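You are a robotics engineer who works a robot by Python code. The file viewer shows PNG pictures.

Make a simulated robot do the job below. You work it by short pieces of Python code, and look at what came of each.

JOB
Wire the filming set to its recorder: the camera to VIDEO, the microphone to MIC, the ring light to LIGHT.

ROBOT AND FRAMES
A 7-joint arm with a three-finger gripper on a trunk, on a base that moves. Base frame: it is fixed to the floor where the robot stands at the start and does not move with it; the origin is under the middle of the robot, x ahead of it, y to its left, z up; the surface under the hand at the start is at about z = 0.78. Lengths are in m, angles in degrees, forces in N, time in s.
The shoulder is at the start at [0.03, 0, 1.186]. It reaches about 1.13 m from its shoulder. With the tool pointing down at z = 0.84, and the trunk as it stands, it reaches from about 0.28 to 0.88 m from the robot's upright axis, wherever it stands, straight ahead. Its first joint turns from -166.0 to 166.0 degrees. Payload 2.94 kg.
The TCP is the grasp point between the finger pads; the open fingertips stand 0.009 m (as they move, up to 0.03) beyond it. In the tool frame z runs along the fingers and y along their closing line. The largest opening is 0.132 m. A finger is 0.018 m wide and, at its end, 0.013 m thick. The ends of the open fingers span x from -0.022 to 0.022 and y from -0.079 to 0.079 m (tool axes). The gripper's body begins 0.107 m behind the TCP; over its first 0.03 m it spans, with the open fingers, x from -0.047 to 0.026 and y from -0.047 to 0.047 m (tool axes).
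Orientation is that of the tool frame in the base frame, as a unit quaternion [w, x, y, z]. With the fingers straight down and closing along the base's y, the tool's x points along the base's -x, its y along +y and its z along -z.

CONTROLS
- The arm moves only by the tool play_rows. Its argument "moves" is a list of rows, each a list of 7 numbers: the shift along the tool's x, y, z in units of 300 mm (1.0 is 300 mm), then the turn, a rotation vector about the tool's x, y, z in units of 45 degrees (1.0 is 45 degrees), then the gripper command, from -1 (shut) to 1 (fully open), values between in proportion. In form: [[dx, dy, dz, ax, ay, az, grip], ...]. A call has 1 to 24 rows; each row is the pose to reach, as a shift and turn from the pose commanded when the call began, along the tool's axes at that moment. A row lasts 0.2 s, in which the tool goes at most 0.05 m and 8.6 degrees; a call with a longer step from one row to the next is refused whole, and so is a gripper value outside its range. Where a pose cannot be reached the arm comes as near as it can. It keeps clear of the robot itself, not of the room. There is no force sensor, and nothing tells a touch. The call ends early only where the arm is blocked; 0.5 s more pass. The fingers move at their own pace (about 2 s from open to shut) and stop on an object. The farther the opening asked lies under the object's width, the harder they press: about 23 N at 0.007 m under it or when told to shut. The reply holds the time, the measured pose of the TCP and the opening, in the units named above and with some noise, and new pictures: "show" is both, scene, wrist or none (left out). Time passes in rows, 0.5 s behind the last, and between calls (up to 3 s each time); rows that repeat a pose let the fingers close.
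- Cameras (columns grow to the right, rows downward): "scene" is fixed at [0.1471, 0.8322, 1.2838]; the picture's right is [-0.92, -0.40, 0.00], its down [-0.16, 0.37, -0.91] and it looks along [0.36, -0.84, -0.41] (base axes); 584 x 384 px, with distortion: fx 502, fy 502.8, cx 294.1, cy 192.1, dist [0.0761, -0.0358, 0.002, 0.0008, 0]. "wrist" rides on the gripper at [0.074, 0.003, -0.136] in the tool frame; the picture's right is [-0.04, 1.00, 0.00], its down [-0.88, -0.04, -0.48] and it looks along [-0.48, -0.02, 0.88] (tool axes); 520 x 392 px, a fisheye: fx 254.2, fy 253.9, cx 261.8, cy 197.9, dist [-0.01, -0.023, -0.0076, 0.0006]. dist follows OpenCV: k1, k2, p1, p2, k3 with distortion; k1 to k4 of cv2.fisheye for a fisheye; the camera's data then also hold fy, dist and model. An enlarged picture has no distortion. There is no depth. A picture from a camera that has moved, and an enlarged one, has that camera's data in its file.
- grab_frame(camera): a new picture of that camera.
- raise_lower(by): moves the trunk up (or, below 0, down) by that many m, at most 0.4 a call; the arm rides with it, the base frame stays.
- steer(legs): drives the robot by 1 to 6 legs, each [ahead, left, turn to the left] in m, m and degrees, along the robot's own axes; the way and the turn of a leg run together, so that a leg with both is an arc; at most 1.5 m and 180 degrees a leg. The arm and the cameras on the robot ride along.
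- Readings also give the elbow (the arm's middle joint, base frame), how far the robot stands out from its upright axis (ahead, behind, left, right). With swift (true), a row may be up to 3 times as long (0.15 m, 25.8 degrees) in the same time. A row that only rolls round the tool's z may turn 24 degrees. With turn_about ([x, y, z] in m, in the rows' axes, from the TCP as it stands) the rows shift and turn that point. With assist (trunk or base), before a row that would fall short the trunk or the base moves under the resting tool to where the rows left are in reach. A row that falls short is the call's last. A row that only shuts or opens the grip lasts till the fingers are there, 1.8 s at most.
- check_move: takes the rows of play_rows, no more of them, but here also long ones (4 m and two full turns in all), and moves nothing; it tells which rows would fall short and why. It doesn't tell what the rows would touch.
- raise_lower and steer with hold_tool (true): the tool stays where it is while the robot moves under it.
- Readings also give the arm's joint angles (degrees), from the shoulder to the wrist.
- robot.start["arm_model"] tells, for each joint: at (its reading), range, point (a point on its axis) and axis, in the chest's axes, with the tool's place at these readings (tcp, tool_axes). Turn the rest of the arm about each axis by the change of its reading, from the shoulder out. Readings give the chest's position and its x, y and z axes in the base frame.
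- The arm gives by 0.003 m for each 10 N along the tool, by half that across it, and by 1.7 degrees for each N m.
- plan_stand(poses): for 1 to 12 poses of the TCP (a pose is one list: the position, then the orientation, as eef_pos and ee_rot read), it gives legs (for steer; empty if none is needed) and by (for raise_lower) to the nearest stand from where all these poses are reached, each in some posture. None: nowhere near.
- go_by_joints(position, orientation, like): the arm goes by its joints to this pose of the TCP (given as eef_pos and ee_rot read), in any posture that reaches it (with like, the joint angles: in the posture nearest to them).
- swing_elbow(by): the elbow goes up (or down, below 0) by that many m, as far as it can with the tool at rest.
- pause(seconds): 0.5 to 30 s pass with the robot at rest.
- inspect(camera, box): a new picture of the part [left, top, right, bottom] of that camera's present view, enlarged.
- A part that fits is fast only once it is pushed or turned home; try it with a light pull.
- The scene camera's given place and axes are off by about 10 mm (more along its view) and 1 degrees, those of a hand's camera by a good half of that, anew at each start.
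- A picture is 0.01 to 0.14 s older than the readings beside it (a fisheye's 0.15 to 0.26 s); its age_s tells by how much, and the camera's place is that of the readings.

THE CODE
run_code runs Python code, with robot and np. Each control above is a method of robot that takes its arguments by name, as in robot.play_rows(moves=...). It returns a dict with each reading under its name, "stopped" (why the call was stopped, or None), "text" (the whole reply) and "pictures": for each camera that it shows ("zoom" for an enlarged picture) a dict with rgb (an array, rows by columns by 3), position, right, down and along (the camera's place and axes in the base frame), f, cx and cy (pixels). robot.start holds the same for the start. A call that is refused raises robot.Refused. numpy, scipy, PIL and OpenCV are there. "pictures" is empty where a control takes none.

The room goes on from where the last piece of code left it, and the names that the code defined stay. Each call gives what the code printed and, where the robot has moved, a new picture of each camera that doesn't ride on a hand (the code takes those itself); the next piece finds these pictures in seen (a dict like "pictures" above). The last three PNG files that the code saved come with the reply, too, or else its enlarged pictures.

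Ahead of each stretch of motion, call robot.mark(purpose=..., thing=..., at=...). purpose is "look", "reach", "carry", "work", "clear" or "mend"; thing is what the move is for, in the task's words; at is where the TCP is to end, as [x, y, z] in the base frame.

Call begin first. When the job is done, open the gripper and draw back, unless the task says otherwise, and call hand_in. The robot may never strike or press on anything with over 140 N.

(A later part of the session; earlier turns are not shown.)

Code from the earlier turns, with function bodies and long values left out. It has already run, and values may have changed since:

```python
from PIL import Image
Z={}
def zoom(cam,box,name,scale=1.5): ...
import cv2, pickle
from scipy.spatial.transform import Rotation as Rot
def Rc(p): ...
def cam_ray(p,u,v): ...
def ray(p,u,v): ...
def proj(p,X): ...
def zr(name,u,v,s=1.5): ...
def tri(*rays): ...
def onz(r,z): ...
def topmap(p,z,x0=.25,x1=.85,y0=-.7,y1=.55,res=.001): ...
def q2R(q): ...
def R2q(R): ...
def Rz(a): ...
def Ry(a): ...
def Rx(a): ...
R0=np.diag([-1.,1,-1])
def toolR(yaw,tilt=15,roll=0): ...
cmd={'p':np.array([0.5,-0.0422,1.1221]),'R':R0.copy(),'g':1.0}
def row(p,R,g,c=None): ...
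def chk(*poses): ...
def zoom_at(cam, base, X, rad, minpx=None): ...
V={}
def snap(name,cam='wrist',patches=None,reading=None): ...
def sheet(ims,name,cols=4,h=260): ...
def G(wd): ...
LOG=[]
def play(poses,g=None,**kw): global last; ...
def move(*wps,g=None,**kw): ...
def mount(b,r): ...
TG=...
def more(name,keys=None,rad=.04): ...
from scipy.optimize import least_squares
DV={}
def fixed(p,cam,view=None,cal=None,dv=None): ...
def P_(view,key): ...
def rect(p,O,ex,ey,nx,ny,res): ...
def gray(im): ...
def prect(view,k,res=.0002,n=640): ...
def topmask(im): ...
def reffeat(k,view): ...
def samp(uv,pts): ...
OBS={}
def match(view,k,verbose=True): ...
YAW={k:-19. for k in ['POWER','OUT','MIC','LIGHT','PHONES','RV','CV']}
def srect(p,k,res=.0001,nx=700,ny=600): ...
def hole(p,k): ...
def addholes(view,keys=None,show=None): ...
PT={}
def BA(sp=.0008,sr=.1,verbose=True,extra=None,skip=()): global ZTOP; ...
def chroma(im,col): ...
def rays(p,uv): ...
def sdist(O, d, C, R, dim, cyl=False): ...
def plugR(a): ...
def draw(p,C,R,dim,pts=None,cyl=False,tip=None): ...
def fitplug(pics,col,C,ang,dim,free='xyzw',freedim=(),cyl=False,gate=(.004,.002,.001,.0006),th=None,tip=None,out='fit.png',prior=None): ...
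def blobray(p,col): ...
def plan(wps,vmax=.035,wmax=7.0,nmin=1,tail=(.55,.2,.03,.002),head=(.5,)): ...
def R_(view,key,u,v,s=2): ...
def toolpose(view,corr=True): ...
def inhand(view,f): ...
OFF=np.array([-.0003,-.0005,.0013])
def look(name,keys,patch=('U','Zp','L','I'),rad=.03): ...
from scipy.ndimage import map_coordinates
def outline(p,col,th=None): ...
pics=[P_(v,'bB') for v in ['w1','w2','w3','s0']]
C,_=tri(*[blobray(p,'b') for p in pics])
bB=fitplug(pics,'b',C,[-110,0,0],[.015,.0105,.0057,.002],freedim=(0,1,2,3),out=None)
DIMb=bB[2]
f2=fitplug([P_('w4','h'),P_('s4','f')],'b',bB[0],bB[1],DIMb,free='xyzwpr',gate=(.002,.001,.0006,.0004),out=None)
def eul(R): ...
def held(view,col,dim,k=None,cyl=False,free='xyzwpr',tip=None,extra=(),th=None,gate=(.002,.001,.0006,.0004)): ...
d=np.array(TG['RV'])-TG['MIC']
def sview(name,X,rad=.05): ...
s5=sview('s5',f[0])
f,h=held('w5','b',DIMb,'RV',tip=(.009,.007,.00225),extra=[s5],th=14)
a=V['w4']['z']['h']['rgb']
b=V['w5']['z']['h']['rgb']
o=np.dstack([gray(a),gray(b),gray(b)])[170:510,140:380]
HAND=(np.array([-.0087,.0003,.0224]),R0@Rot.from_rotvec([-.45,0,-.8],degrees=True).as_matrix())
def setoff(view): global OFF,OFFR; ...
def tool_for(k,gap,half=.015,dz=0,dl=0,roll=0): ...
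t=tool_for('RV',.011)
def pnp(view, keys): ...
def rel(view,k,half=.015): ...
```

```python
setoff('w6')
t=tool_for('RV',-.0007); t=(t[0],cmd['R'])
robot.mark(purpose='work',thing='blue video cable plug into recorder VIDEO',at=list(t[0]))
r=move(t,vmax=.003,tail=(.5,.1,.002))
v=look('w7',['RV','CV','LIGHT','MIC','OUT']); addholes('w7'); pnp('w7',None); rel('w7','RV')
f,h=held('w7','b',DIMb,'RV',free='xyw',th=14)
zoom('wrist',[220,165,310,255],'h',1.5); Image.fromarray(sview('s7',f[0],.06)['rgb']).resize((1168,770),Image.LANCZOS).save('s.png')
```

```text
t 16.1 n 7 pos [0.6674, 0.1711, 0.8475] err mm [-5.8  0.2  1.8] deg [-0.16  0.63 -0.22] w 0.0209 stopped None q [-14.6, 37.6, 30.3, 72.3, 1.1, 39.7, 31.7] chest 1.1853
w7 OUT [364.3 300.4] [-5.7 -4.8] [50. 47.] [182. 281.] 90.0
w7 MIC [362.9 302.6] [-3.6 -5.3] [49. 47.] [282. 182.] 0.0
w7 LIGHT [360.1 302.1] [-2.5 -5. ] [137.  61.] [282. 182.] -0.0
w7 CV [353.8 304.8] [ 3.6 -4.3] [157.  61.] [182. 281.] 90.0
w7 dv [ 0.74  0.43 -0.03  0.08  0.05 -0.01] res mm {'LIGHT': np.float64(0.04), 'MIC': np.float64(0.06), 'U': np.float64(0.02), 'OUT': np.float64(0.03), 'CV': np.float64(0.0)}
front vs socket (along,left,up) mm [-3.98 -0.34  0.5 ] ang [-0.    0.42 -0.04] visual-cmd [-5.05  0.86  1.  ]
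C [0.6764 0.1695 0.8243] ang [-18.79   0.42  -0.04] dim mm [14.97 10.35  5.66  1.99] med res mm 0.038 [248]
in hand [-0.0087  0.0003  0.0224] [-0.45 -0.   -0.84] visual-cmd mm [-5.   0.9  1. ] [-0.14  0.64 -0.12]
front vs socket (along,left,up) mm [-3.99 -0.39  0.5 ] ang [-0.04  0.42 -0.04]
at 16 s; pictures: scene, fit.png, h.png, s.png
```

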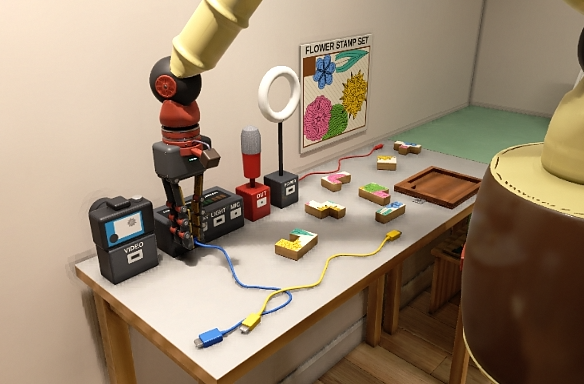

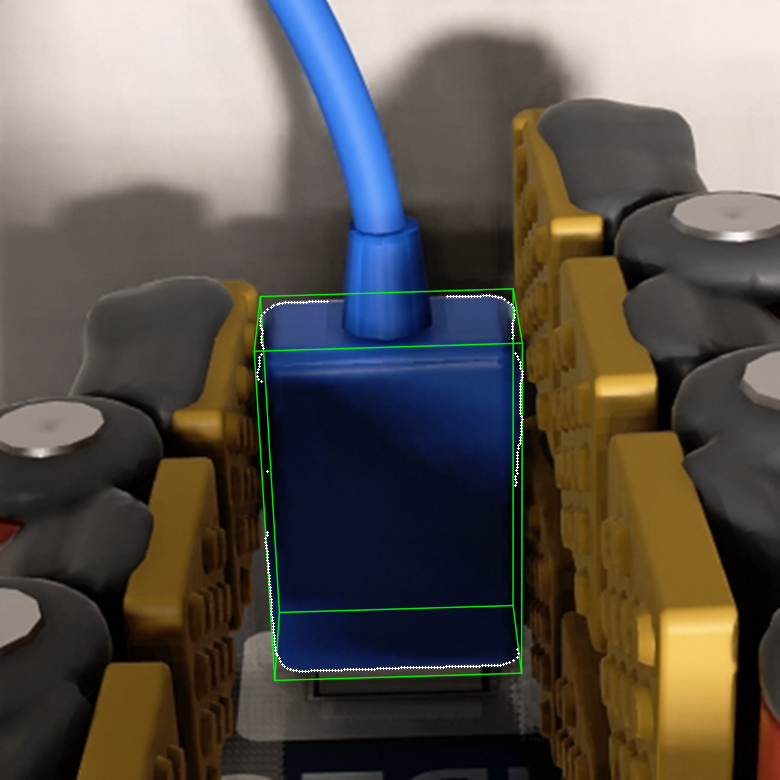

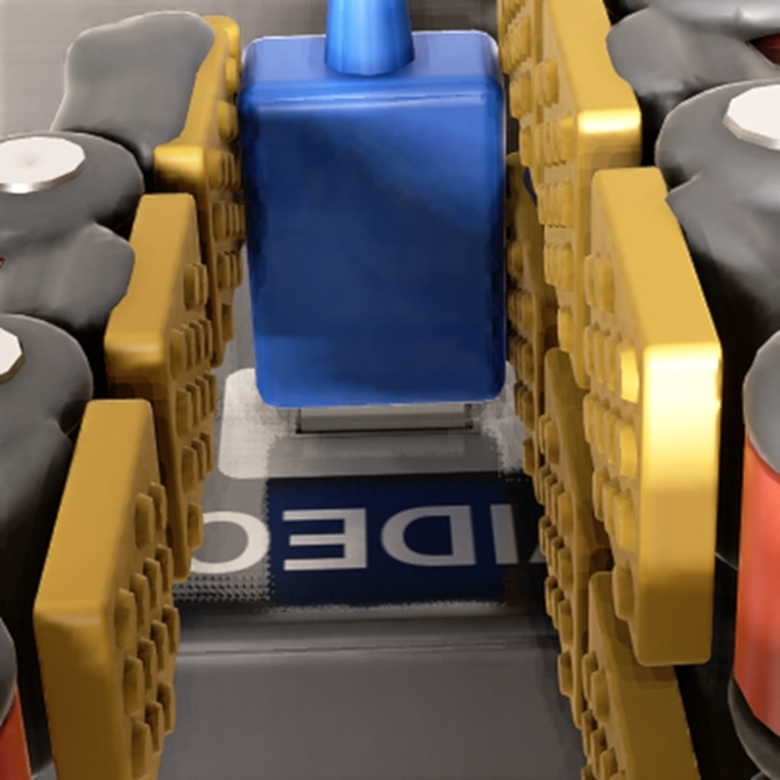

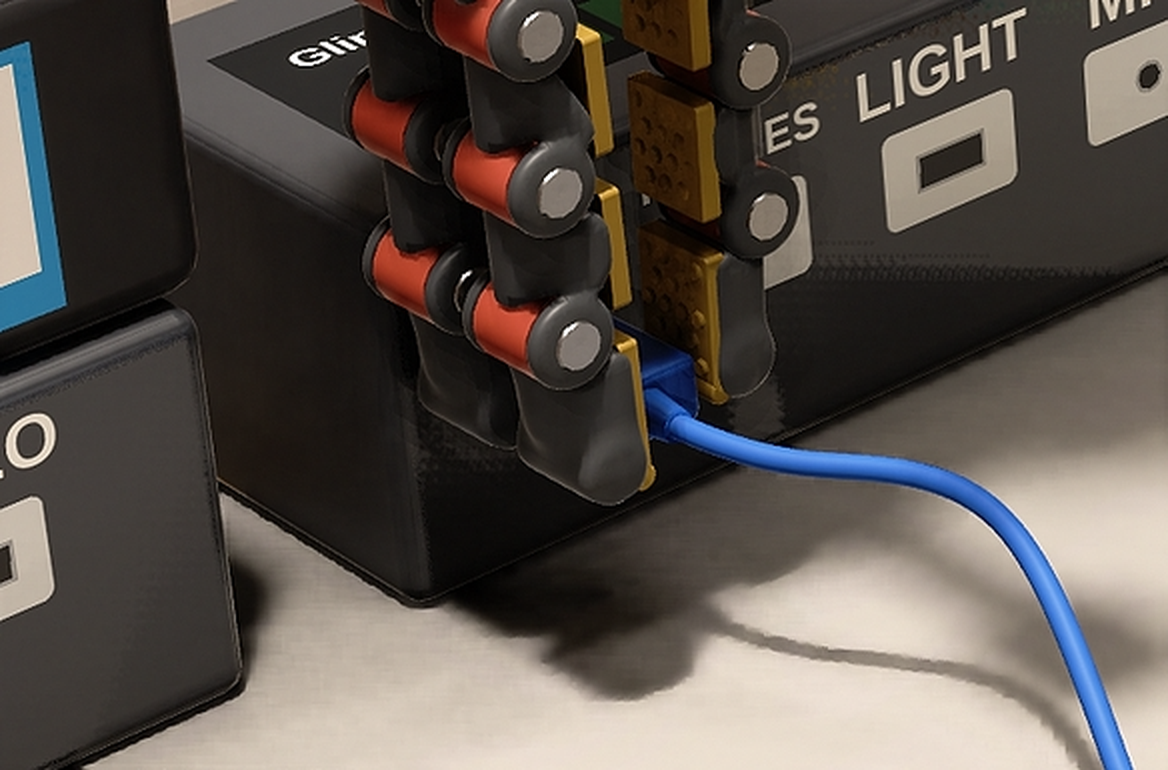

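```python
p,R=toolpose('w4')
X,e=tri(R_('s4','f',357,351),R_('w4','h',727,215,1.5)); print('rear finger pin',R.T@(X-p),e)
X,e=tri(R_('s4','f',629,419),R_('w4','h',51,428,1.5)); print('thumb pin',R.T@(X-p),e)
p,R=toolpose('w7'); print(p)
# recorder top height
Z['rec']=fixed(Z['rec'],'scene') if 'done' not in Z else Z['rec']; Z['done']=1
e_=Rz(-18.75)[:,0]
def onplane(r,X0,n): o,d=r; return o+d*((np.array(X0)-o)@n)/(d@n)
print('rec top edge',onplane(zr('rec',400,207),np.array(TG['RV'])+e_*.001,e_),'bottom',onplane(zr('rec',500,437),TG['RV'],e_))
for l in LOG[-3:]: print(l[2]['eef_pos'],l[0],l[2]['chest position'],l[2]['chest axes'],l[2]['robot x, y, heading'])
zoom('wrist',[255,190,345,280],'h',1.5); zoom('scene',[160,215,215,262],'s',1.5);
```

```text
rear finger pin [ 0.0237  0.0229 -0.0051] [0.0, 0.0]
thumb pin [ 0.0105 -0.0221 -0.005 ] [0.0001, 0.0001]
[0.6682 0.1717 0.8467]
rec top edge [0.6767 0.1082 0.8537] bottom [0.6687 0.0878 0.7866]
[0.6417, 0.1796, 0.8453] [0.6441 0.1806 0.8437] [0.0069, 0.0033, 1.1845] [[1.0, 0.0, -0.0056], [0.0, 1.0, -0.0024], [0.0056, 0.0024, 1.0]] [0.0042, -0.0029, 0.0]
[0.6604, 0.1742, 0.8462] [0.6624 0.1747 0.8456] [0.007, 0.0034, 1.1845] [[1.0, 0.0, -0.0058], [0.0, 1.0, -0.0024], [0.0058, 0.0024, 1.0]] [0.0042, -0.0029, 0.0]
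[0.6674, 0.1711, 0.8475] [0.6732 0.1709 0.8457] [0.0046, 0.0034, 1.1853] [[1.0, 0.0002, -0.0037], [-0.0003, 1.0, -0.0028], [0.0037, 0.0028, 1.0]] [0.0041, -0.0029, 0.0]
at 16 s; pictures: h.png, s.png
```

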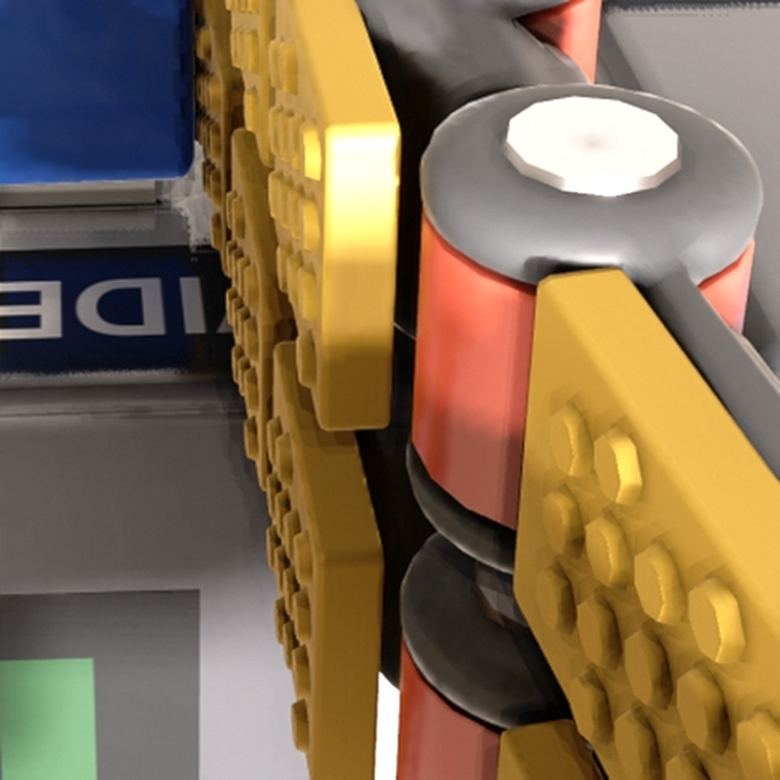

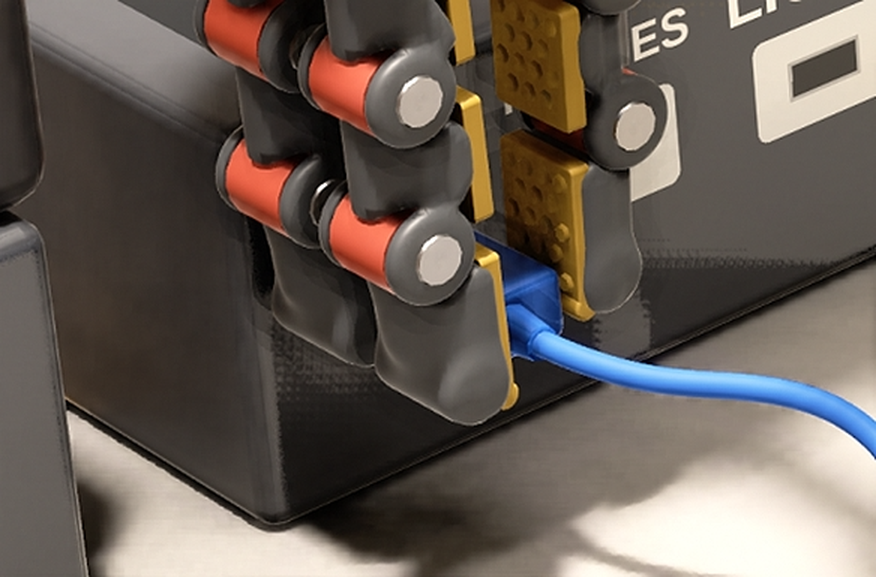

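```python
def push(d,k,up=0,left=0,vmax=.003):
    Rk=Rz(YAW[k]); return move((cmd['p']+Rk@[d,left,up],cmd['R']),vmax=vmax,tail=(.5,.1,.002))
def check(name,k,keys,col='b',dim=None,cyl=False,th=14,patch=('U','Zp','L','I')):
    v=look(name,keys,patch); 
    import io,contextlib
    with contextlib.redirect_stdout(io.StringIO()): addholes(name)
    pnp(name,None); dim=DIMb if dim is None else dim; rel(name,k,dim[0])
    f,h=held(name,col,dim,k,free='xyw',th=th,cyl=cyl); print('chest',last['chest position'])
    zoom('wrist',[220,165,310,255],'h',1.5); return f,h
r=push(.005,'RV')
f,h=check('w8','RV',['CV','LIGHT','MIC','OUT'])
```

```text
t 17.2 n 5 pos [0.6718, 0.1691, 0.8471] err mm [-6.2 -0.1  1.4] deg [ 0.09  0.71 -0.22] w 0.0209 stopped None q [-14.3, 38.2, 29.9, 71.6, 1.4, 40.3, 31.2] chest 1.1853
w8 dv [ 1.21 -0.53  0.27 -0.06 -0.08  0.07] res mm {'LIGHT': np.float64(0.02), 'MIC': np.float64(0.06), 'U': np.float64(0.02), 'OUT': np.float64(0.05), 'CV': np.float64(0.01)}
front vs socket (along,left,up) mm [ 0.18 -0.52  0.01] ang [-0.05  0.59 -0.02] visual-cmd [-5.8   0.94  0.58]
C [0.6804 0.168  0.8238] ang [-18.51   0.59  -0.02] dim mm [14.97 10.35  5.66  1.99] med res mm 0.071 [259]
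in hand [-0.0087  0.0003  0.0224] [-0.45  0.   -0.52] visual-cmd mm [-5.8  0.9  0.6] [-0.06  0.79 -0.16]
front vs socket (along,left,up) mm [ 0.19 -0.47  0.01] ang [ 0.24  0.59 -0.02]
chest [0.0045, 0.0039, 1.1853]
at 17 s; pictures: scene, fit.png, h.png
```

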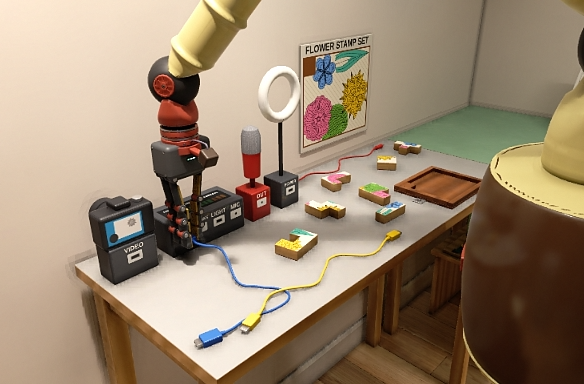

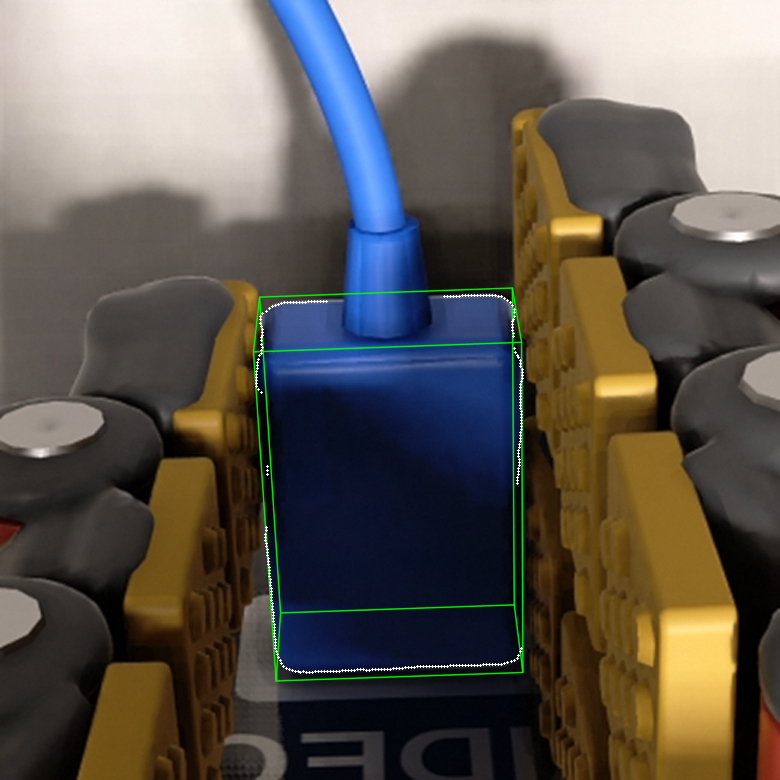

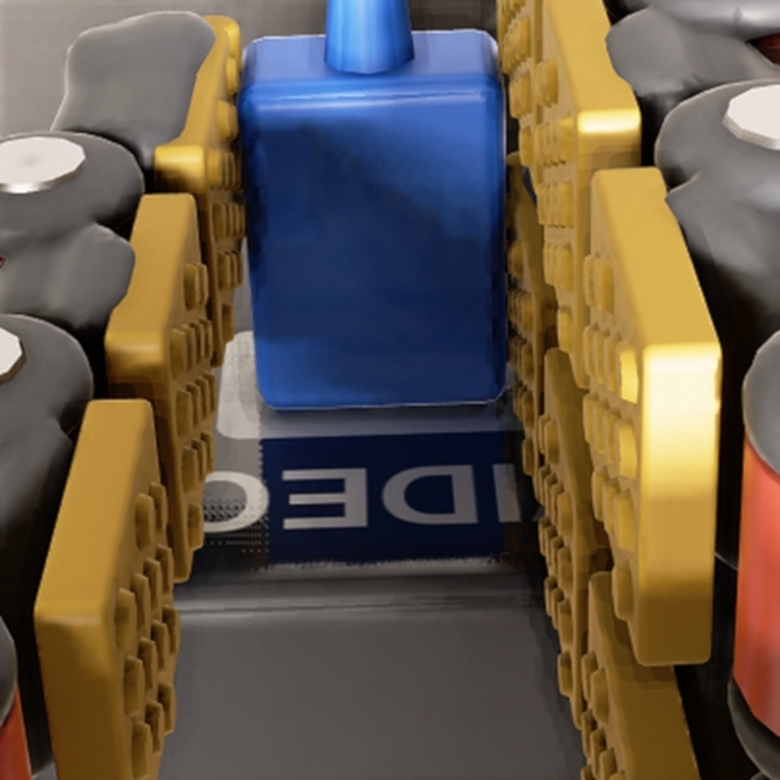

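```python
def presspull(k,d1,d2):
    e=Rz(YAW[k])[:,0]; p0=cmd['p'].copy(); R=cmd['R']
    ds=([d1*.6,d1,d1] if d1>0 else [])+[d1-(d1+d2)*s for s in (.3,.65,.9,.99,1)]
    return play([(p0+e*d,R) for d in ds])
robot.mark(purpose='work',thing='blue video cable plug: press home and light pull',at=list(cmd['p']-Rz(YAW['RV'])[:,0]*.0072))
r=presspull('RV',.0015,.0072)
f,h=check('w9','RV',['CV','LIGHT','MIC','OUT'])
```

```text
t 18.9 n 8 pos [0.6695, 0.1685, 0.8464] err mm [-1.6 -3.1  0.7] deg [-0.    0.15 -0.36] w 0.0209 stopped None q [-14.5, 37.3, 30.4, 72.5, 1.0, 39.0, 31.8] chest 1.1858
w9 dv [ 0.74  0.53 -0.28 -0.13  0.11  0.03] res mm {'LIGHT': np.float64(0.02), 'MIC': np.float64(0.04), 'U': np.float64(0.03), 'OUT': np.float64(0.04), 'CV': np.float64(0.02)}
front vs socket (along,left,up) mm [ 0.39 -0.62 -0.54] ang [-0.07  0.12  0.22] visual-cmd [ 0.98 -1.56 -0.17]
C [0.6806 0.1678 0.8231] ang [-18.58   0.12   0.22] dim mm [14.97 10.35  5.66  1.99] med res mm 0.094 [249]
in hand [-0.0088  0.0003  0.0224] [-0.45  0.   -0.56] visual-cmd mm [ 1.  -1.6 -0.2] [ 0.01  0.27 -0.18]
front vs socket (along,left,up) mm [ 0.45 -0.56 -0.54] ang [0.17 0.12 0.22]
chest [0.0074, 0.0034, 1.1858]
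at 19 s; pictures: scene, fit.png, h.png
```

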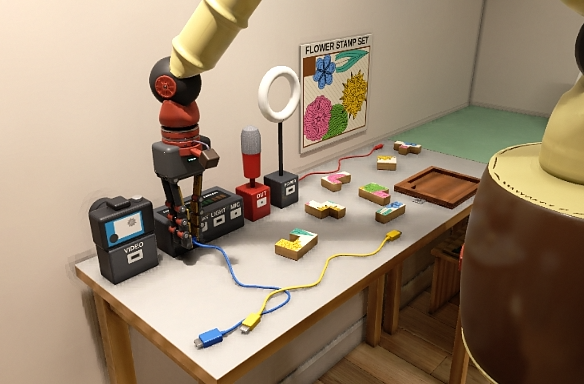

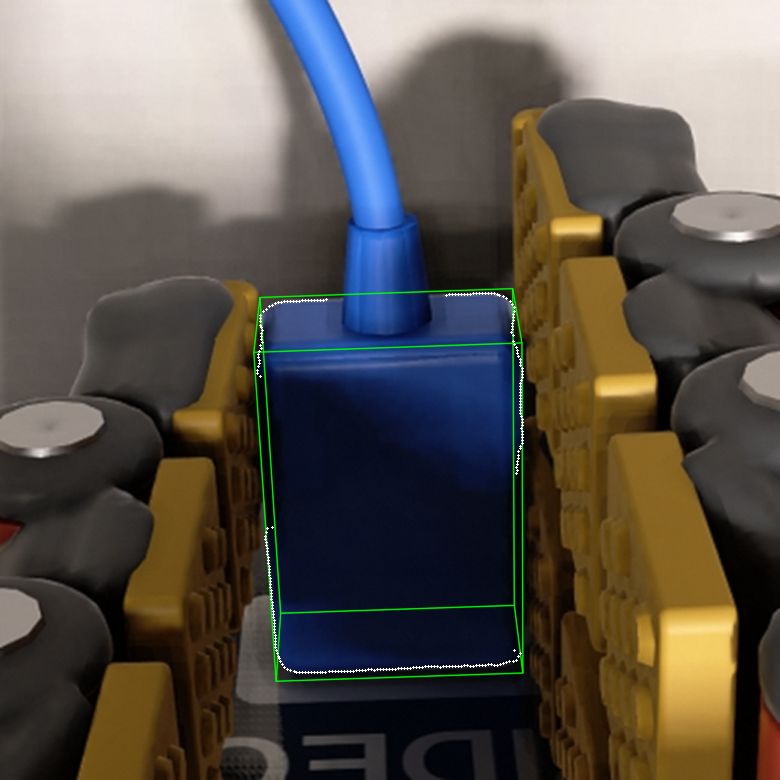

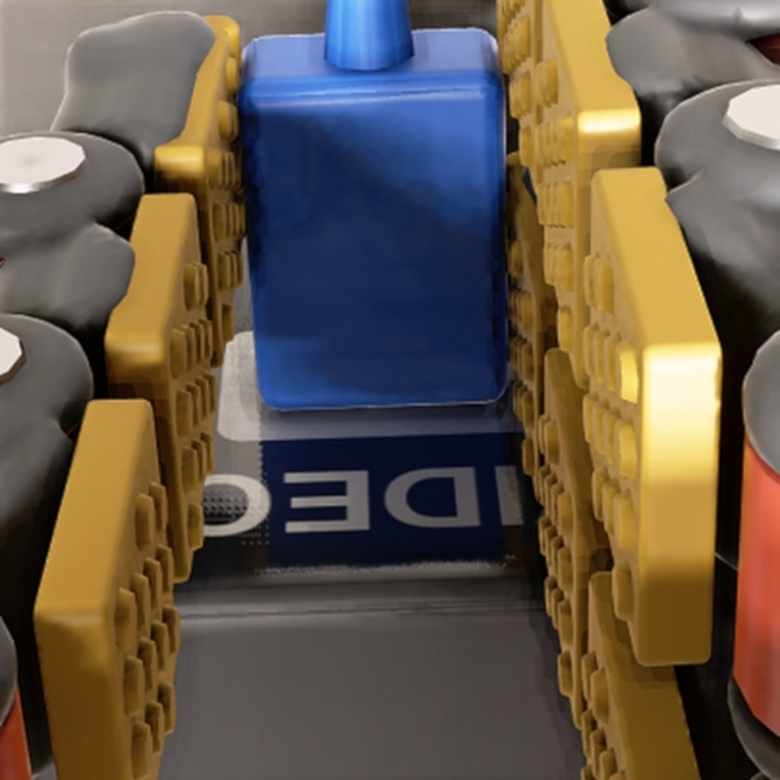

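```python
ZT=bB[0][2]-DIMb[2]; print('table',ZT)
s=sview('s9',[.51,.345,.79],.04)
C=onz(blobray(s,'b'),bB[0][2]); print(C)
bA=fitplug([s],'b',C,[70,0,0],DIMb,free='xyw',tip=(.0085,.007,.00225))
bA0=fitplug([P_('s0','bA'),P_('w0','bA')],'b',C,[70,0,0],DIMb,free='xyzw',out=None)
zoom('scene',[170,215,330,360],'s',1.5);
```

```text
table 0.7845175224180502
[0.5098 0.3498 0.7902]
C [0.5105 0.3509 0.7902] ang [55.39  0.    0.  ] dim mm [14.97 10.35  5.66  1.99] med res mm 0.17 [161]
C [0.5125 0.3476 0.7901] ang [70.43  0.    0.  ] dim mm [14.97 10.35  5.66  1.99] med res mm 0.069 [147, 66]
at 19 s; pictures: fit.png, s.png
```

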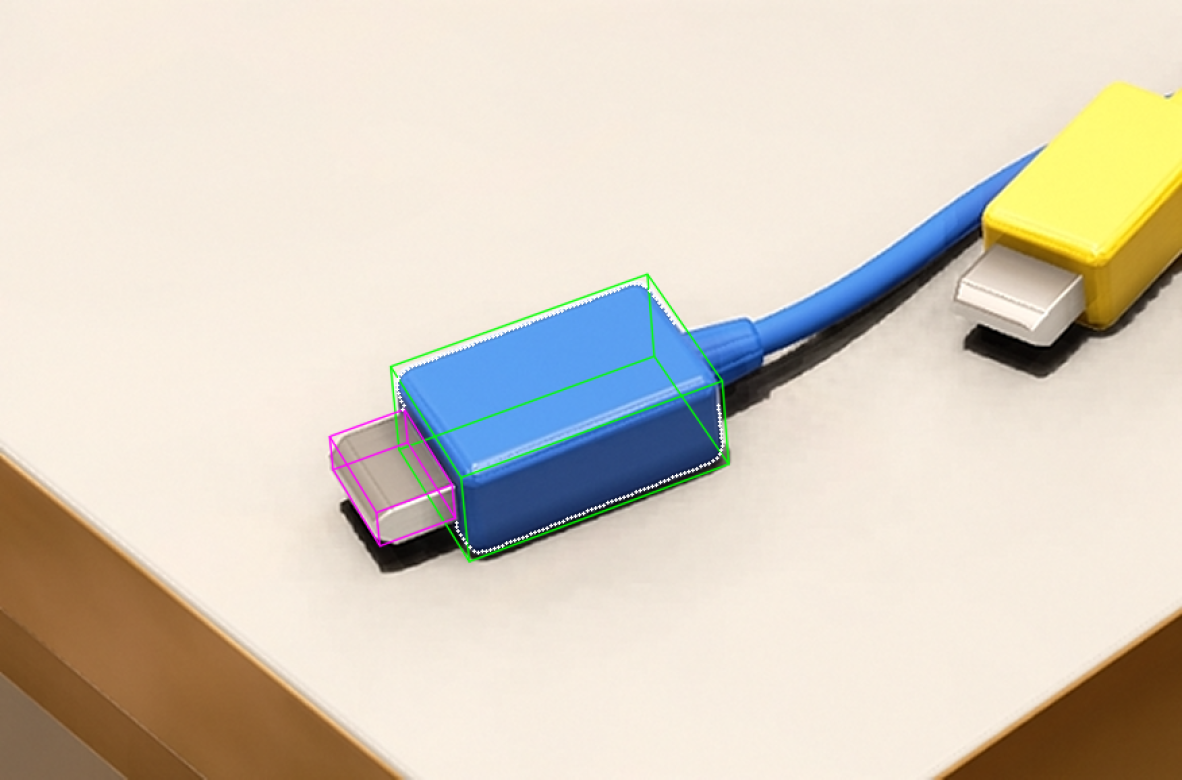

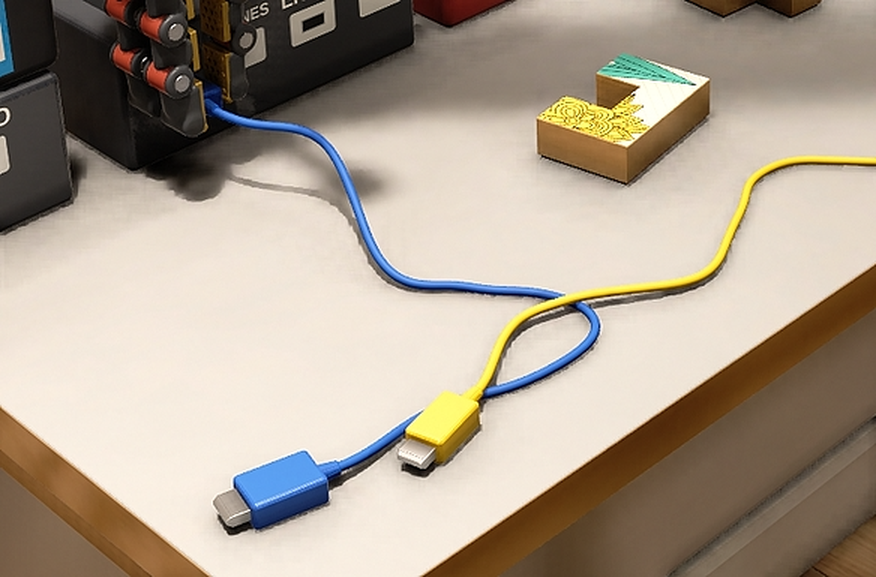

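```python
def grasp_pose(C,yaw,tilt=0,roll=0,inh=(-.0095,.0006,.0228),off=(-.0003,-.0003,.0008)):
    R=toolR(yaw,tilt,roll); return np.array(C)-R@np.array(inh)-off,R
gp=grasp_pose(bA[0],bA[1][0]); hov=(gp[0]+[0,0,.035],gp[1])
e_=Rz(-18.75)[:,0]
robot.mark(purpose='clear',thing='blue video cable plug in recorder VIDEO',at=list(cmd['p']-e_*.012+[0,0,.03]))
r=play([(cmd['p']+e_*.001,cmd['R'])],g=G(.036))
robot.mark(purpose='reach',thing='blue video cable, other plug',at=list(gp[0]))
r=move((cmd['p']-e_*.012+[0,0,.03],cmd['R']),([.59,.24,.895],toolR(5,0)),([.52,.325,.875],toolR(45,0)),hov,vmax=.032)
TG['bA']=list(bA[0]); TG['yA']=[.468,.29,.79]
v=look('w10',['bA','yA','RV','CV','LIGHT','MIC'],patch=('U',))
Image.fromarray(v['base']['rgb']).resize((1040,784),Image.LANCZOS).save('w.png')
Image.fromarray(sview('s10',np.array(TG['RV'])-e_*.02,.05)['rgb']).resize((1168,770),Image.LANCZOS).save('s.png')
```

```text
t 19.9 n 1 pos [0.6712, 0.1691, 0.8451] err mm [-0.9 -2.1 -0.6] deg [-0.1   0.28 -0.35] w 0.0363 stopped None q [-14.5, 37.3, 30.4, 72.5, 0.9, 39.2, 31.9] chest 1.1853
t 23.4 n 16 pos [0.5041, 0.342, 0.8478] err mm [-1.8 -1.   0.6] deg [ 0.05  0.15 -0.21] w 0.0363 stopped None q [-35.7, 27.5, 35.9, 84.2, 0.2, 32.0, -19.6] chest 1.1843
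at 23 s; pictures: scene, w.png, s.png
```

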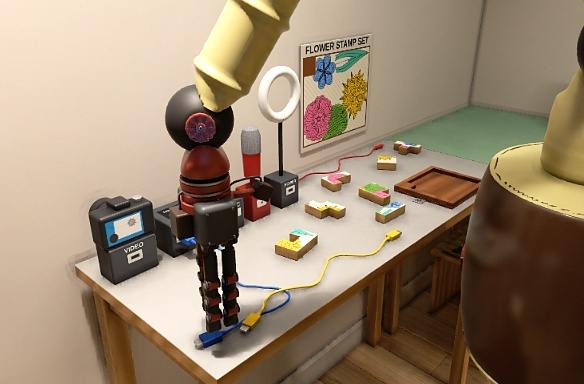

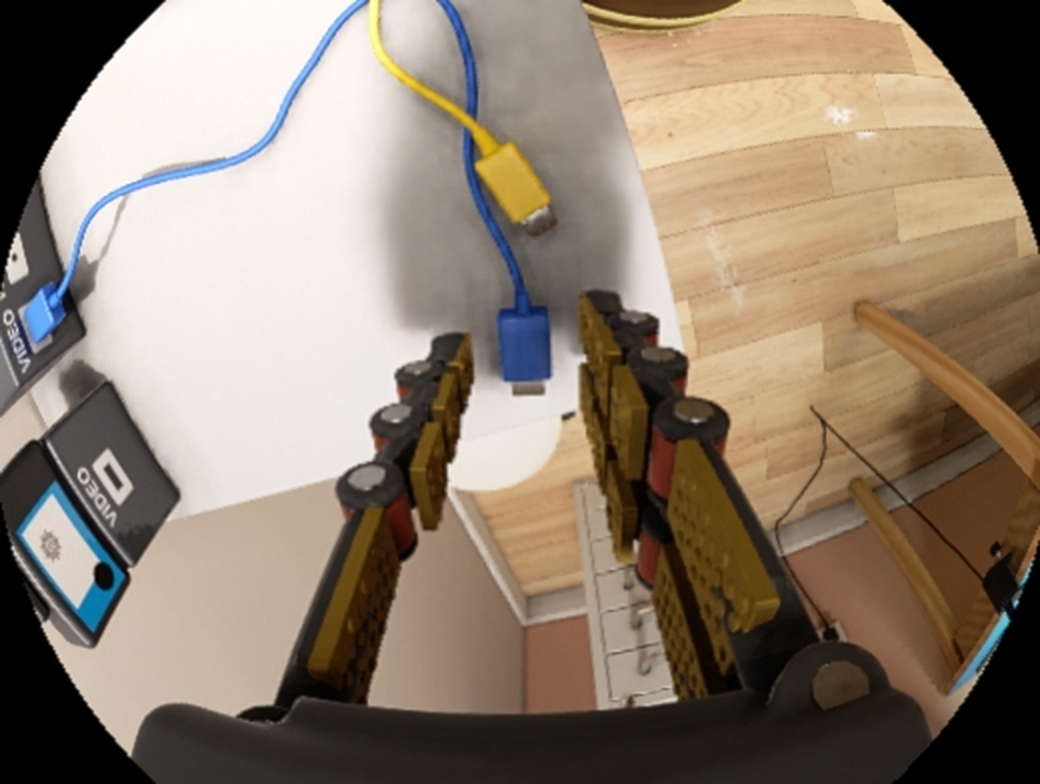

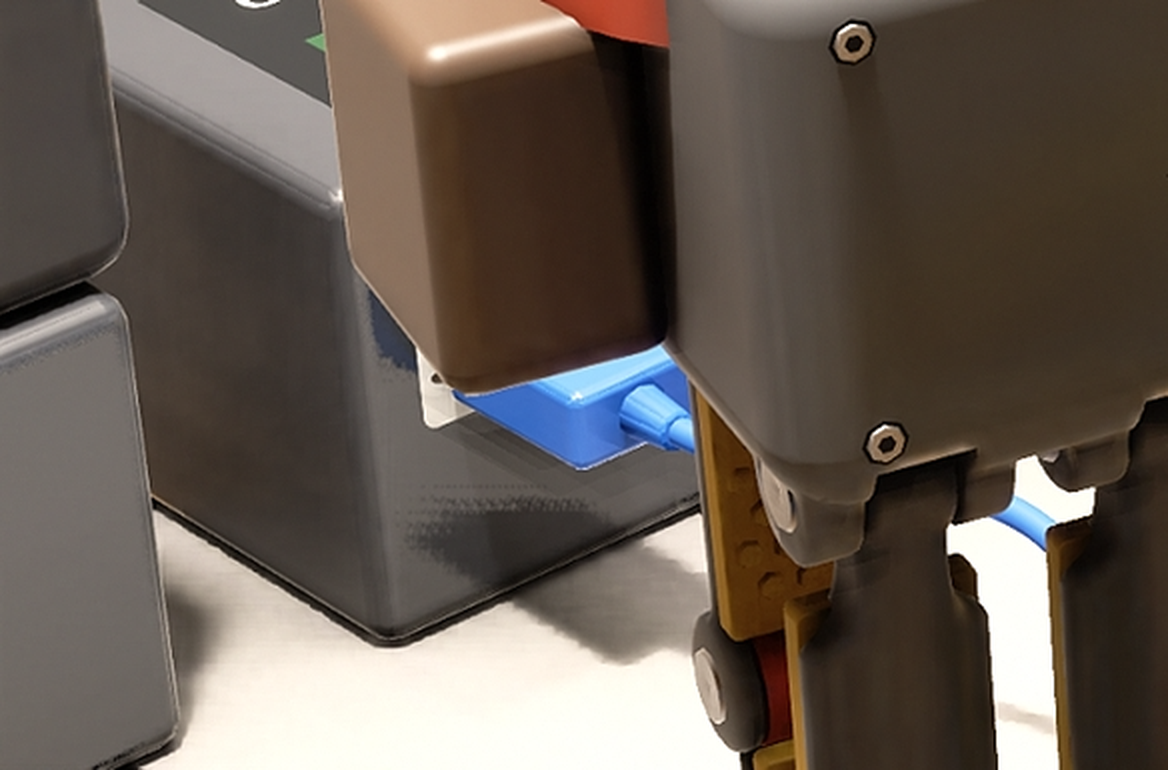

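```python
addholes('w10',['CV'])
OBS[('w10','bAc',0)]=cam_ray(V['w10']['z']['bA'],260,260); del OBS[('w10','bAc',0)]
pnp('w10',None)
p,R=toolpose('w10'); print(p-cmd['p'])
f=fitplug([P_('w10','bA')],'b',bA[0],bA[1],DIMb,free='xyzw',out=None,th=14); print(R.T@(f[0]-p))
f=fitplug([P_('w10','bA')],'b',bA[0],bA[1],DIMb,free='xyw',th=14); print(R.T@(f[0]-p), eul(R@R0)[0])
```

```text
w10 CV [351.9 316.7] [ 1.8 -1.2] [160.  63.] [282. 181.] -0.0
w10 dv [ 0.68  0.14  1.15 -0.   -0.03  0.  ] res mm {'CV': np.float64(0.0)}
[-0.002  -0.001   0.0022]
C [0.5096 0.3503 0.7916] ang [56.71  0.    0.  ] dim mm [14.97 10.35  5.66  1.99] med res mm 0.02 [378]
[-0.0099  0.      0.0578]
C [0.5099 0.3508 0.7902] ang [56.8  0.   0. ] dim mm [14.97 10.35  5.66  1.99] med res mm 0.09 [378]
[-0.0105  0.      0.0592] 55.18845729132593
at 23 s; pictures: fit.png
```

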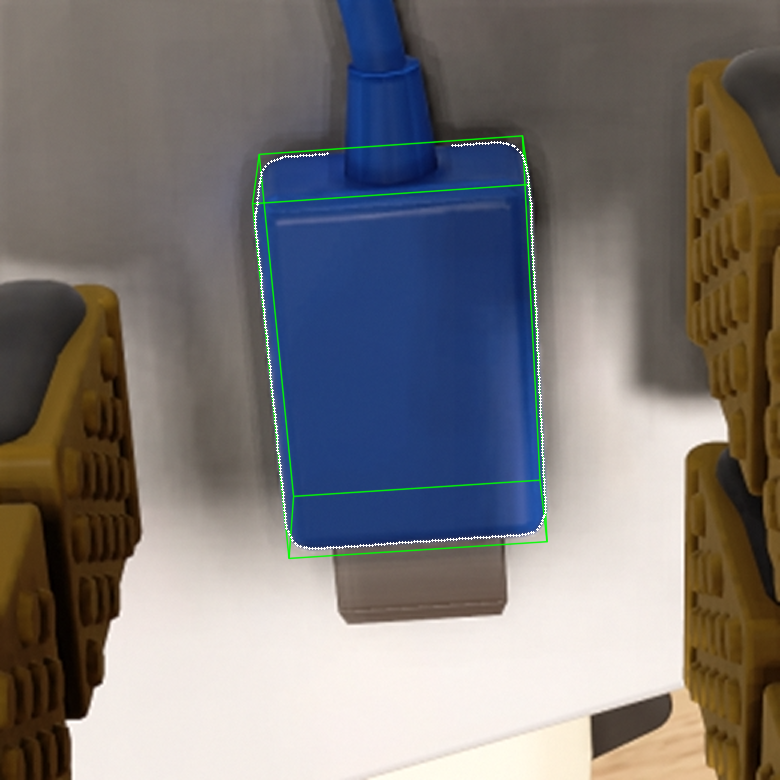

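```python
def grab(dtool,dyaw,wd,thing):
    pg=cmd['p']+cmd['R']@np.array(dtool); Rg=Rz(dyaw)@cmd['R']
    robot.mark(purpose='reach',thing=thing,at=list(pg))
    ps=plan([(pg,Rg)],vmax=.02,tail=(.55,.2,.03))
    return play(ps+[ps[-1]],g=[cmd['g']]*len(ps)+[G(wd)])
r=grab([-.0003,-.0004,.035],1.6,.012,'blue video cable, other plug')
v=look('w11',['CV'],patch=()); addholes('w11'); pnp('w11',None)
s=sview('s11',bA[0],.04)
HAND=(np.array([-.0097,.0003,.0226]),R0.copy())
f,h=held('w11','b',DIMb,tip=(.0085,.007,.00225),th=14)
f,h=held('w11','b',DIMb,tip=(.0085,.007,.00225),extra=[s],th=14)
```

```text
t 25.3 n 6 pos [0.5039, 0.3419, 0.8128] err mm [-2.5 -1.1  0.6] deg [-0.2  -0.11 -0.12] w 0.0213 stopped None q [-35.7, 30.9, 36.9, 82.4, -0.1, 29.4, -21.0] chest 1.1843
w11 CV [372.3 300.3] [ 1.8 -0.7] [159.  62.] [281. 181.] -0.0
w11 dv [ 0.29  2.    0.25  0.02 -0.01  0.04] res mm {'CV': np.float64(0.0)}
C [0.5091 0.3505 0.7919] ang [56.88  1.88  0.24] dim mm [14.97 10.35  5.66  1.99] med res mm 0.025 [358]
in hand [-0.009   0.0005  0.0215] [0.38 1.8  0.16] visual-cmd mm [-1.9 -0.3  1.2] [-0.15 -0.08 -0.27]
C [0.5092 0.3507 0.7913] ang [56.92  1.08  0.53] dim mm [14.97 10.35  5.66  1.99] med res mm 0.037 [357, 32]
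in hand [-0.0093  0.0005  0.0221] [0.67 1.   0.2 ] visual-cmd mm [-1.9 -0.3  1.2] [-0.15 -0.08 -0.27]
at 25 s; pictures: scene, fit.png
```

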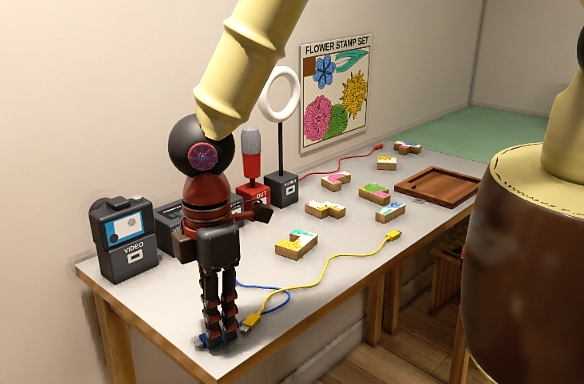

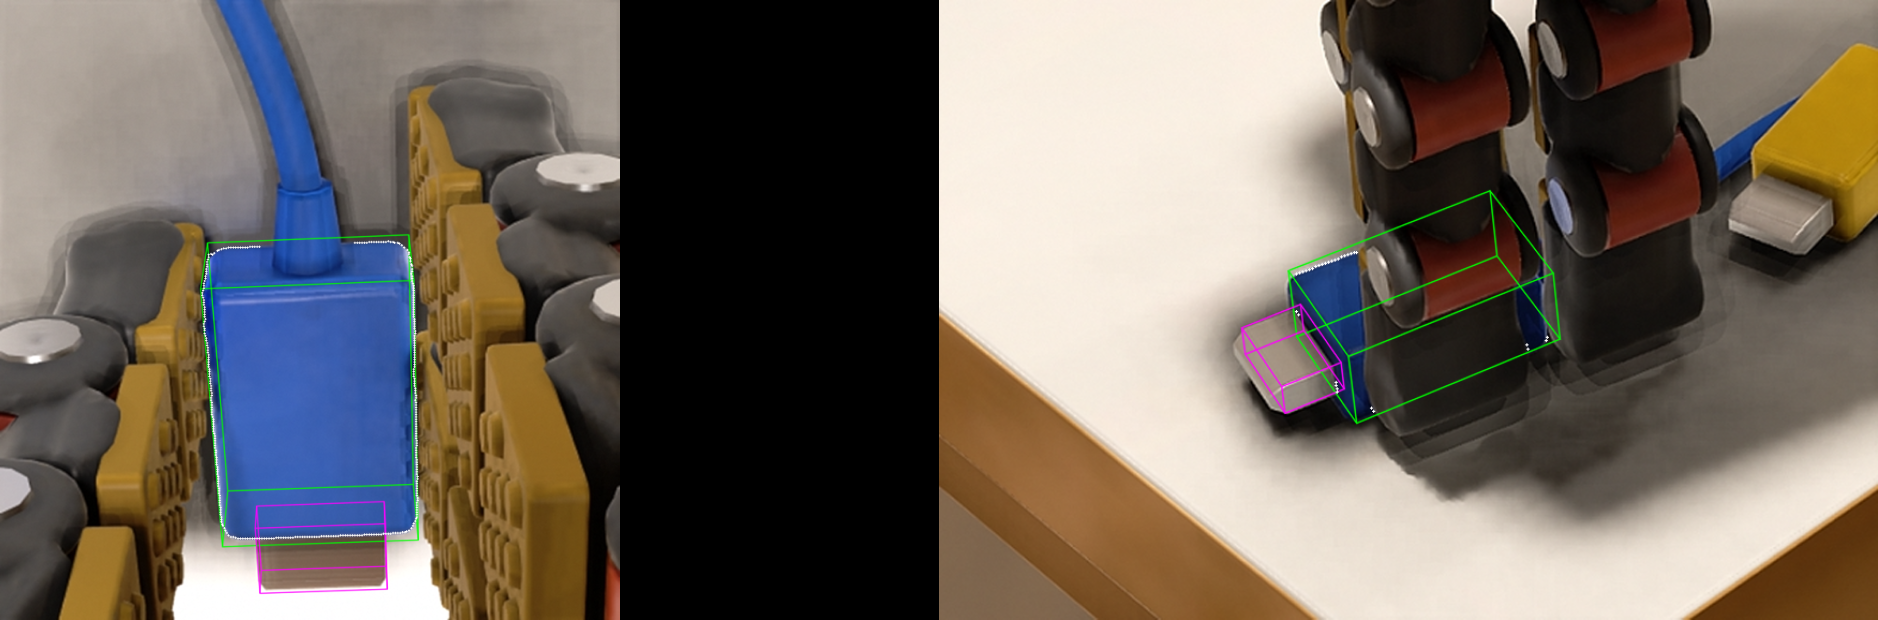

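```python
HAND=(np.array([-.0094,.0005,.0222]),R0@Rot.from_rotvec([.3,.6,.2],degrees=True).as_matrix())
X,e=tri(ray(fixed(Z['cam'],'scene'),253/1.5,161/1.5),R_('w10',None,104,575)); d=Rz(-18.75).T@(X-TG['CV']); print('camera dial vs socket',d,e)
assert d[0]>-0.001
setoff('w6')
pre=tool_for('CV',.018)
robot.mark(purpose='carry',thing='blue video cable plug to camera',at=list(pre[0]))
r=move((cmd['p']+[.008,0,.016],toolR(55,0)),([.58,.325,.838],toolR(20,0)),(pre[0]-e_*.035+[0,0,.002],toolR(-14,0)),pre,vmax=.028)
v=look('w12',['CV','LIGHT','MIC','OUT','PHONES'],patch=('U',)); addholes('w12'); pnp('w12',None); rel('w12','CV')
s=sview('s12',np.array(TG['CV'])-e_*.035,.045)
f,h=held('w12','b',DIMb,'CV',tip=(.0085,.007,.00225),extra=[s],th=14)
Image.fromarray(v['base']['rgb']).resize((1040,784),Image.LANCZOS).save('w.png')
```

```text
camera dial vs socket [0.0036 0.0308 0.047 ] [0.0002, 0.0002]
t 28.6 n 16 pos [0.6867, 0.2704, 0.8452] err mm [ 0.2 -0.7 -0.2] deg [-0.11 -0.06  0.31] w 0.0213 stopped None q [-22.5, 43.4, 27.1, 64.8, -0.7, 43.6, 41.5] chest 1.1852
w12 OUT [351.9 300.7] [-7.5 -3.7] [47. 47.] [183. 285.] 90.0
w12 MIC [352.4 302.3] [-5.9 -3.9] [53. 49.] [281. 181.] 0.0
w12 LIGHT [352.3 303.1] [-5.2 -3.7] [137.  60.] [183. 282.] 90.0
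w12 PHONES [351. 305.] [-3.4 -4.2] [50. 48.] [281. 181.] -0.0
w12 CV [347.4 304.4] [ 5.7 -2.7] [155.  58.] [183. 280.] 90.0
w12 dv [ 0.46 -0.45  0.34  0.07  0.09 -0.02] res mm {'OUT': np.float64(0.05), 'LIGHT': np.float64(0.05), 'MIC': np.float64(0.03), 'U': np.float64(0.03), 'PHONES': np.float64(0.11), 'CV': np.float64(0.03)}
front vs socket (along,left,up) mm [-17.16  -0.53   0.2 ] ang [ 0.41 -0.14  0.28] visual-cmd [-0.18 -1.31  0.46]
C [0.6962 0.2669 0.8223] ang [-17.92  -4.1    0.9 ] dim mm [14.97 10.35  5.66  1.99] med res mm 0.035 [263, 38]
in hand [-0.01    0.0004  0.0236] [ 0.95 -3.36  0.64] visual-cmd mm [-0.2 -1.3  0.5] [0.01 0.11 0.18]
front vs socket (along,left,up) mm [-16.64  -0.53  -0.16] ang [ 0.83 -4.1   0.9 ]
at 29 s; pictures: scene, fit.png, w.png
```

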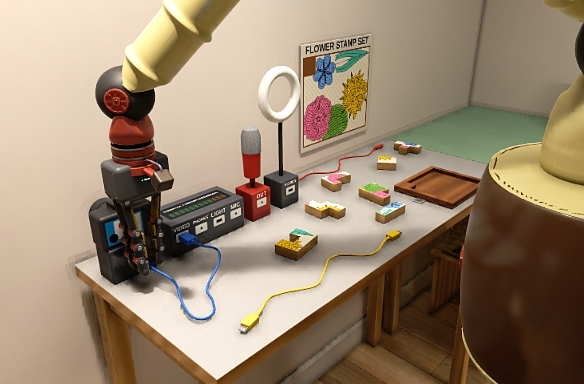

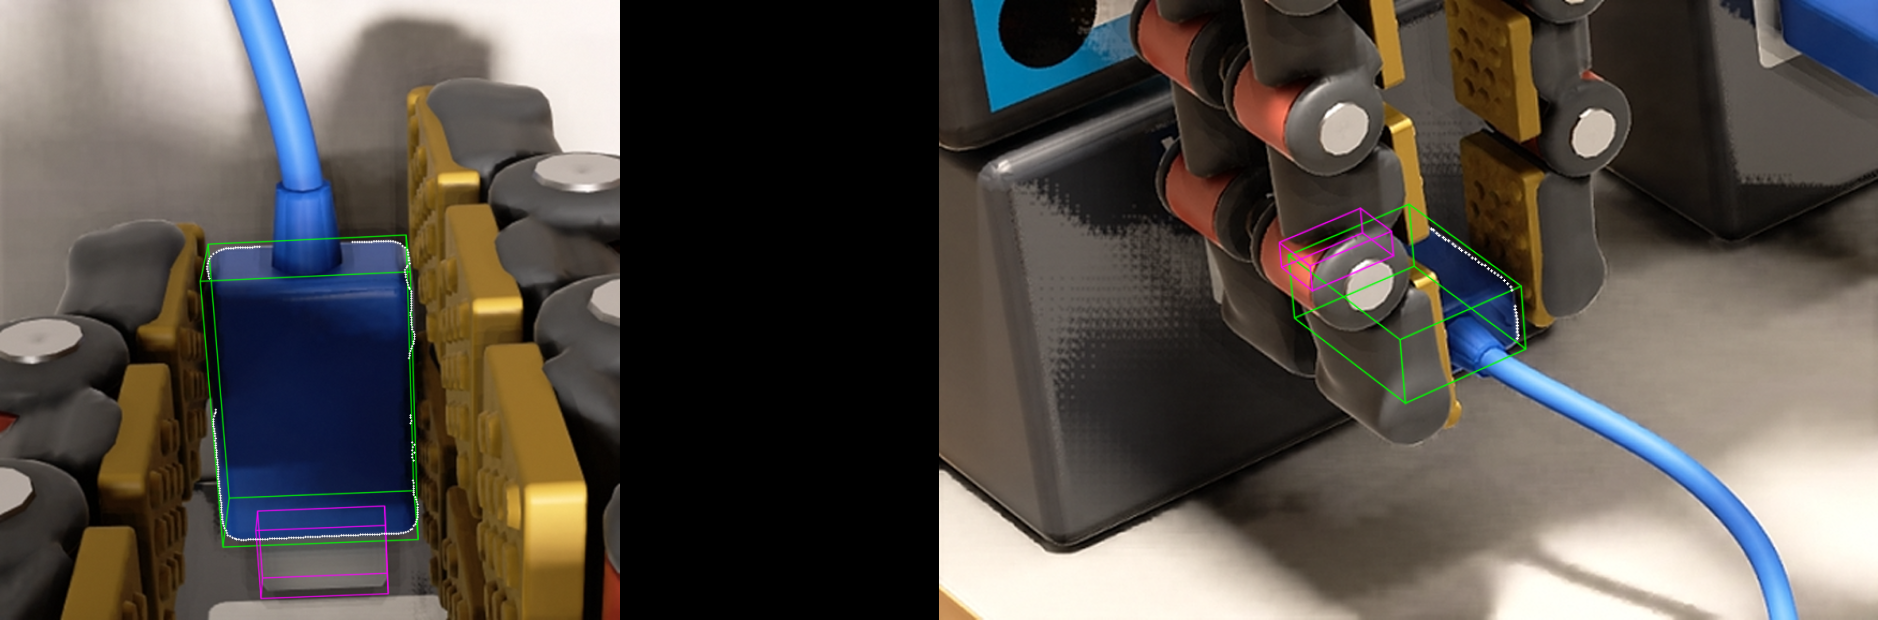

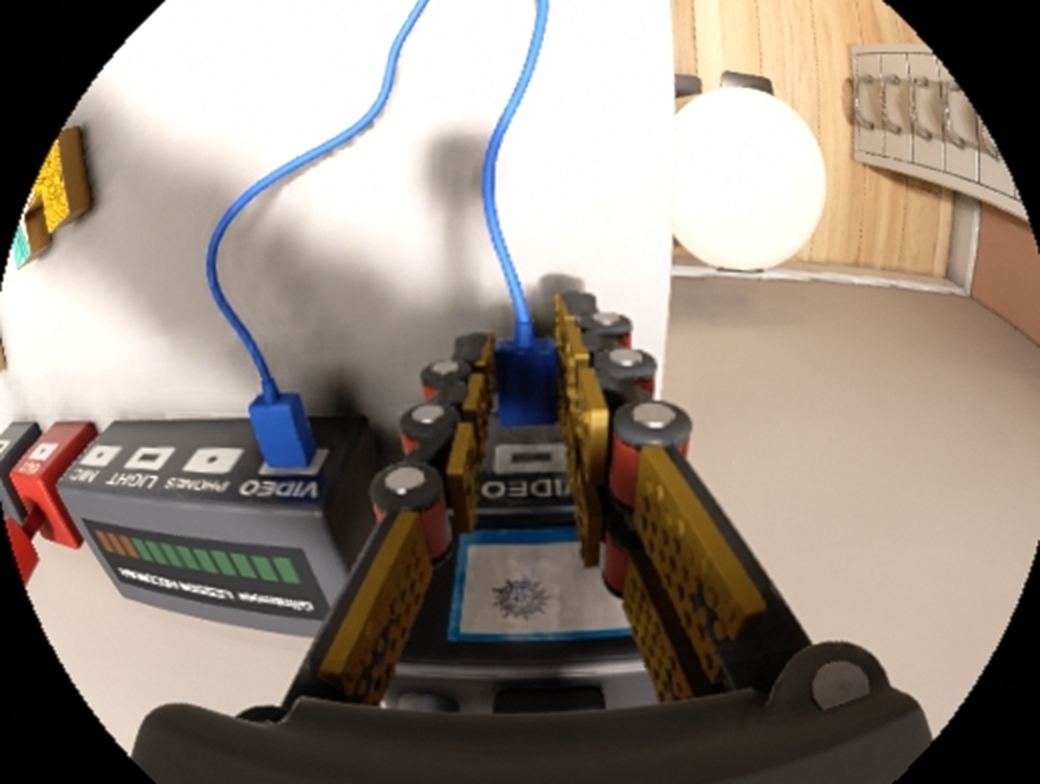

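```python
HAND=(np.array([-.0099,.0004,.0234]),R0@Rot.from_rotvec([.6,-3.0,.5],degrees=True).as_matrix())
def tool_for(k,gap,half=.015,dz=0,dl=0,roll=0,pitch=0):
    Rk=Rz(YAW[k]); Rp=Rk@Ry(pitch)@Rx(roll); C=np.array(TG[k])-Rk[:,0]*gap-Rp[:,0]*half+[0,0,dz]+Rk[:,1]*dl
    R=Rp@HAND[1].T; return C-R@HAND[0]-OFF,OFFR.T@R
setoff('w12')
def insert(k,thing,shell=.0085,over=.0068,half=.015,**kw):
    a=tool_for(k,shell+.002,half,**kw); b=tool_for(k,-over,half,**kw)
    robot.mark(purpose='work',thing=thing,at=list(b[0]))
    ps=plan([a],vmax=.004,tail=(),head=())
    L=shell+.002+over; n=int(np.ceil(L/.003)); s=np.cumsum(np.r_[.6,np.ones(n-1),.5,.1,.002]); s/=s[-1]
    return play(ps+[(a[0]+(b[0]-a[0])*x,a[1]) for x in s])
r=insert('CV','blue video cable plug into camera VIDEO',dz=-.0003,dl=.0001,pitch=-2.3)
f,h=check('w13','CV',['LIGHT','MIC','OUT','PHONES'],patch=('U',))
```

```text
t 30.9 n 11 pos [0.7024, 0.2649, 0.8461] err mm [-7.2  0.4  0.4] deg [-0.02  0.6   0.22] w 0.0213 stopped None q [-21.2, 47.6, 24.4, 60.3, 0.5, 48.8, 40.0] chest 1.1854
w13 dv [ 0.76  0.66 -0.93  0.    0.05  0.01] res mm {'OUT': np.float64(0.06), 'LIGHT': np.float64(0.08), 'MIC': np.float64(0.06), 'U': np.float64(0.03), 'PHONES': np.float64(0.06)}
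front vs socket (along,left,up) mm [ 0.53 -0.01  0.45] ang [ 0.07 -1.77 -0.05] visual-cmd [-5.93  0.51  1.43]
C [0.7125 0.262  0.8236] ang [-19.13  -1.77  -0.05] dim mm [14.97 10.35  5.66  1.99] med res mm 0.046 [266]
in hand [-0.0099  0.0003  0.0234] [ 0.6  -3.    0.05] visual-cmd mm [-5.9  0.5  1.4] [0.13 0.63 0.25]
front vs socket (along,left,up) mm [ 0.48 -0.23  0.45] ang [-0.38 -1.77 -0.05]
chest [0.0045, 0.0044, 1.1854]
at 31 s; pictures: scene, fit.png, h.png
```

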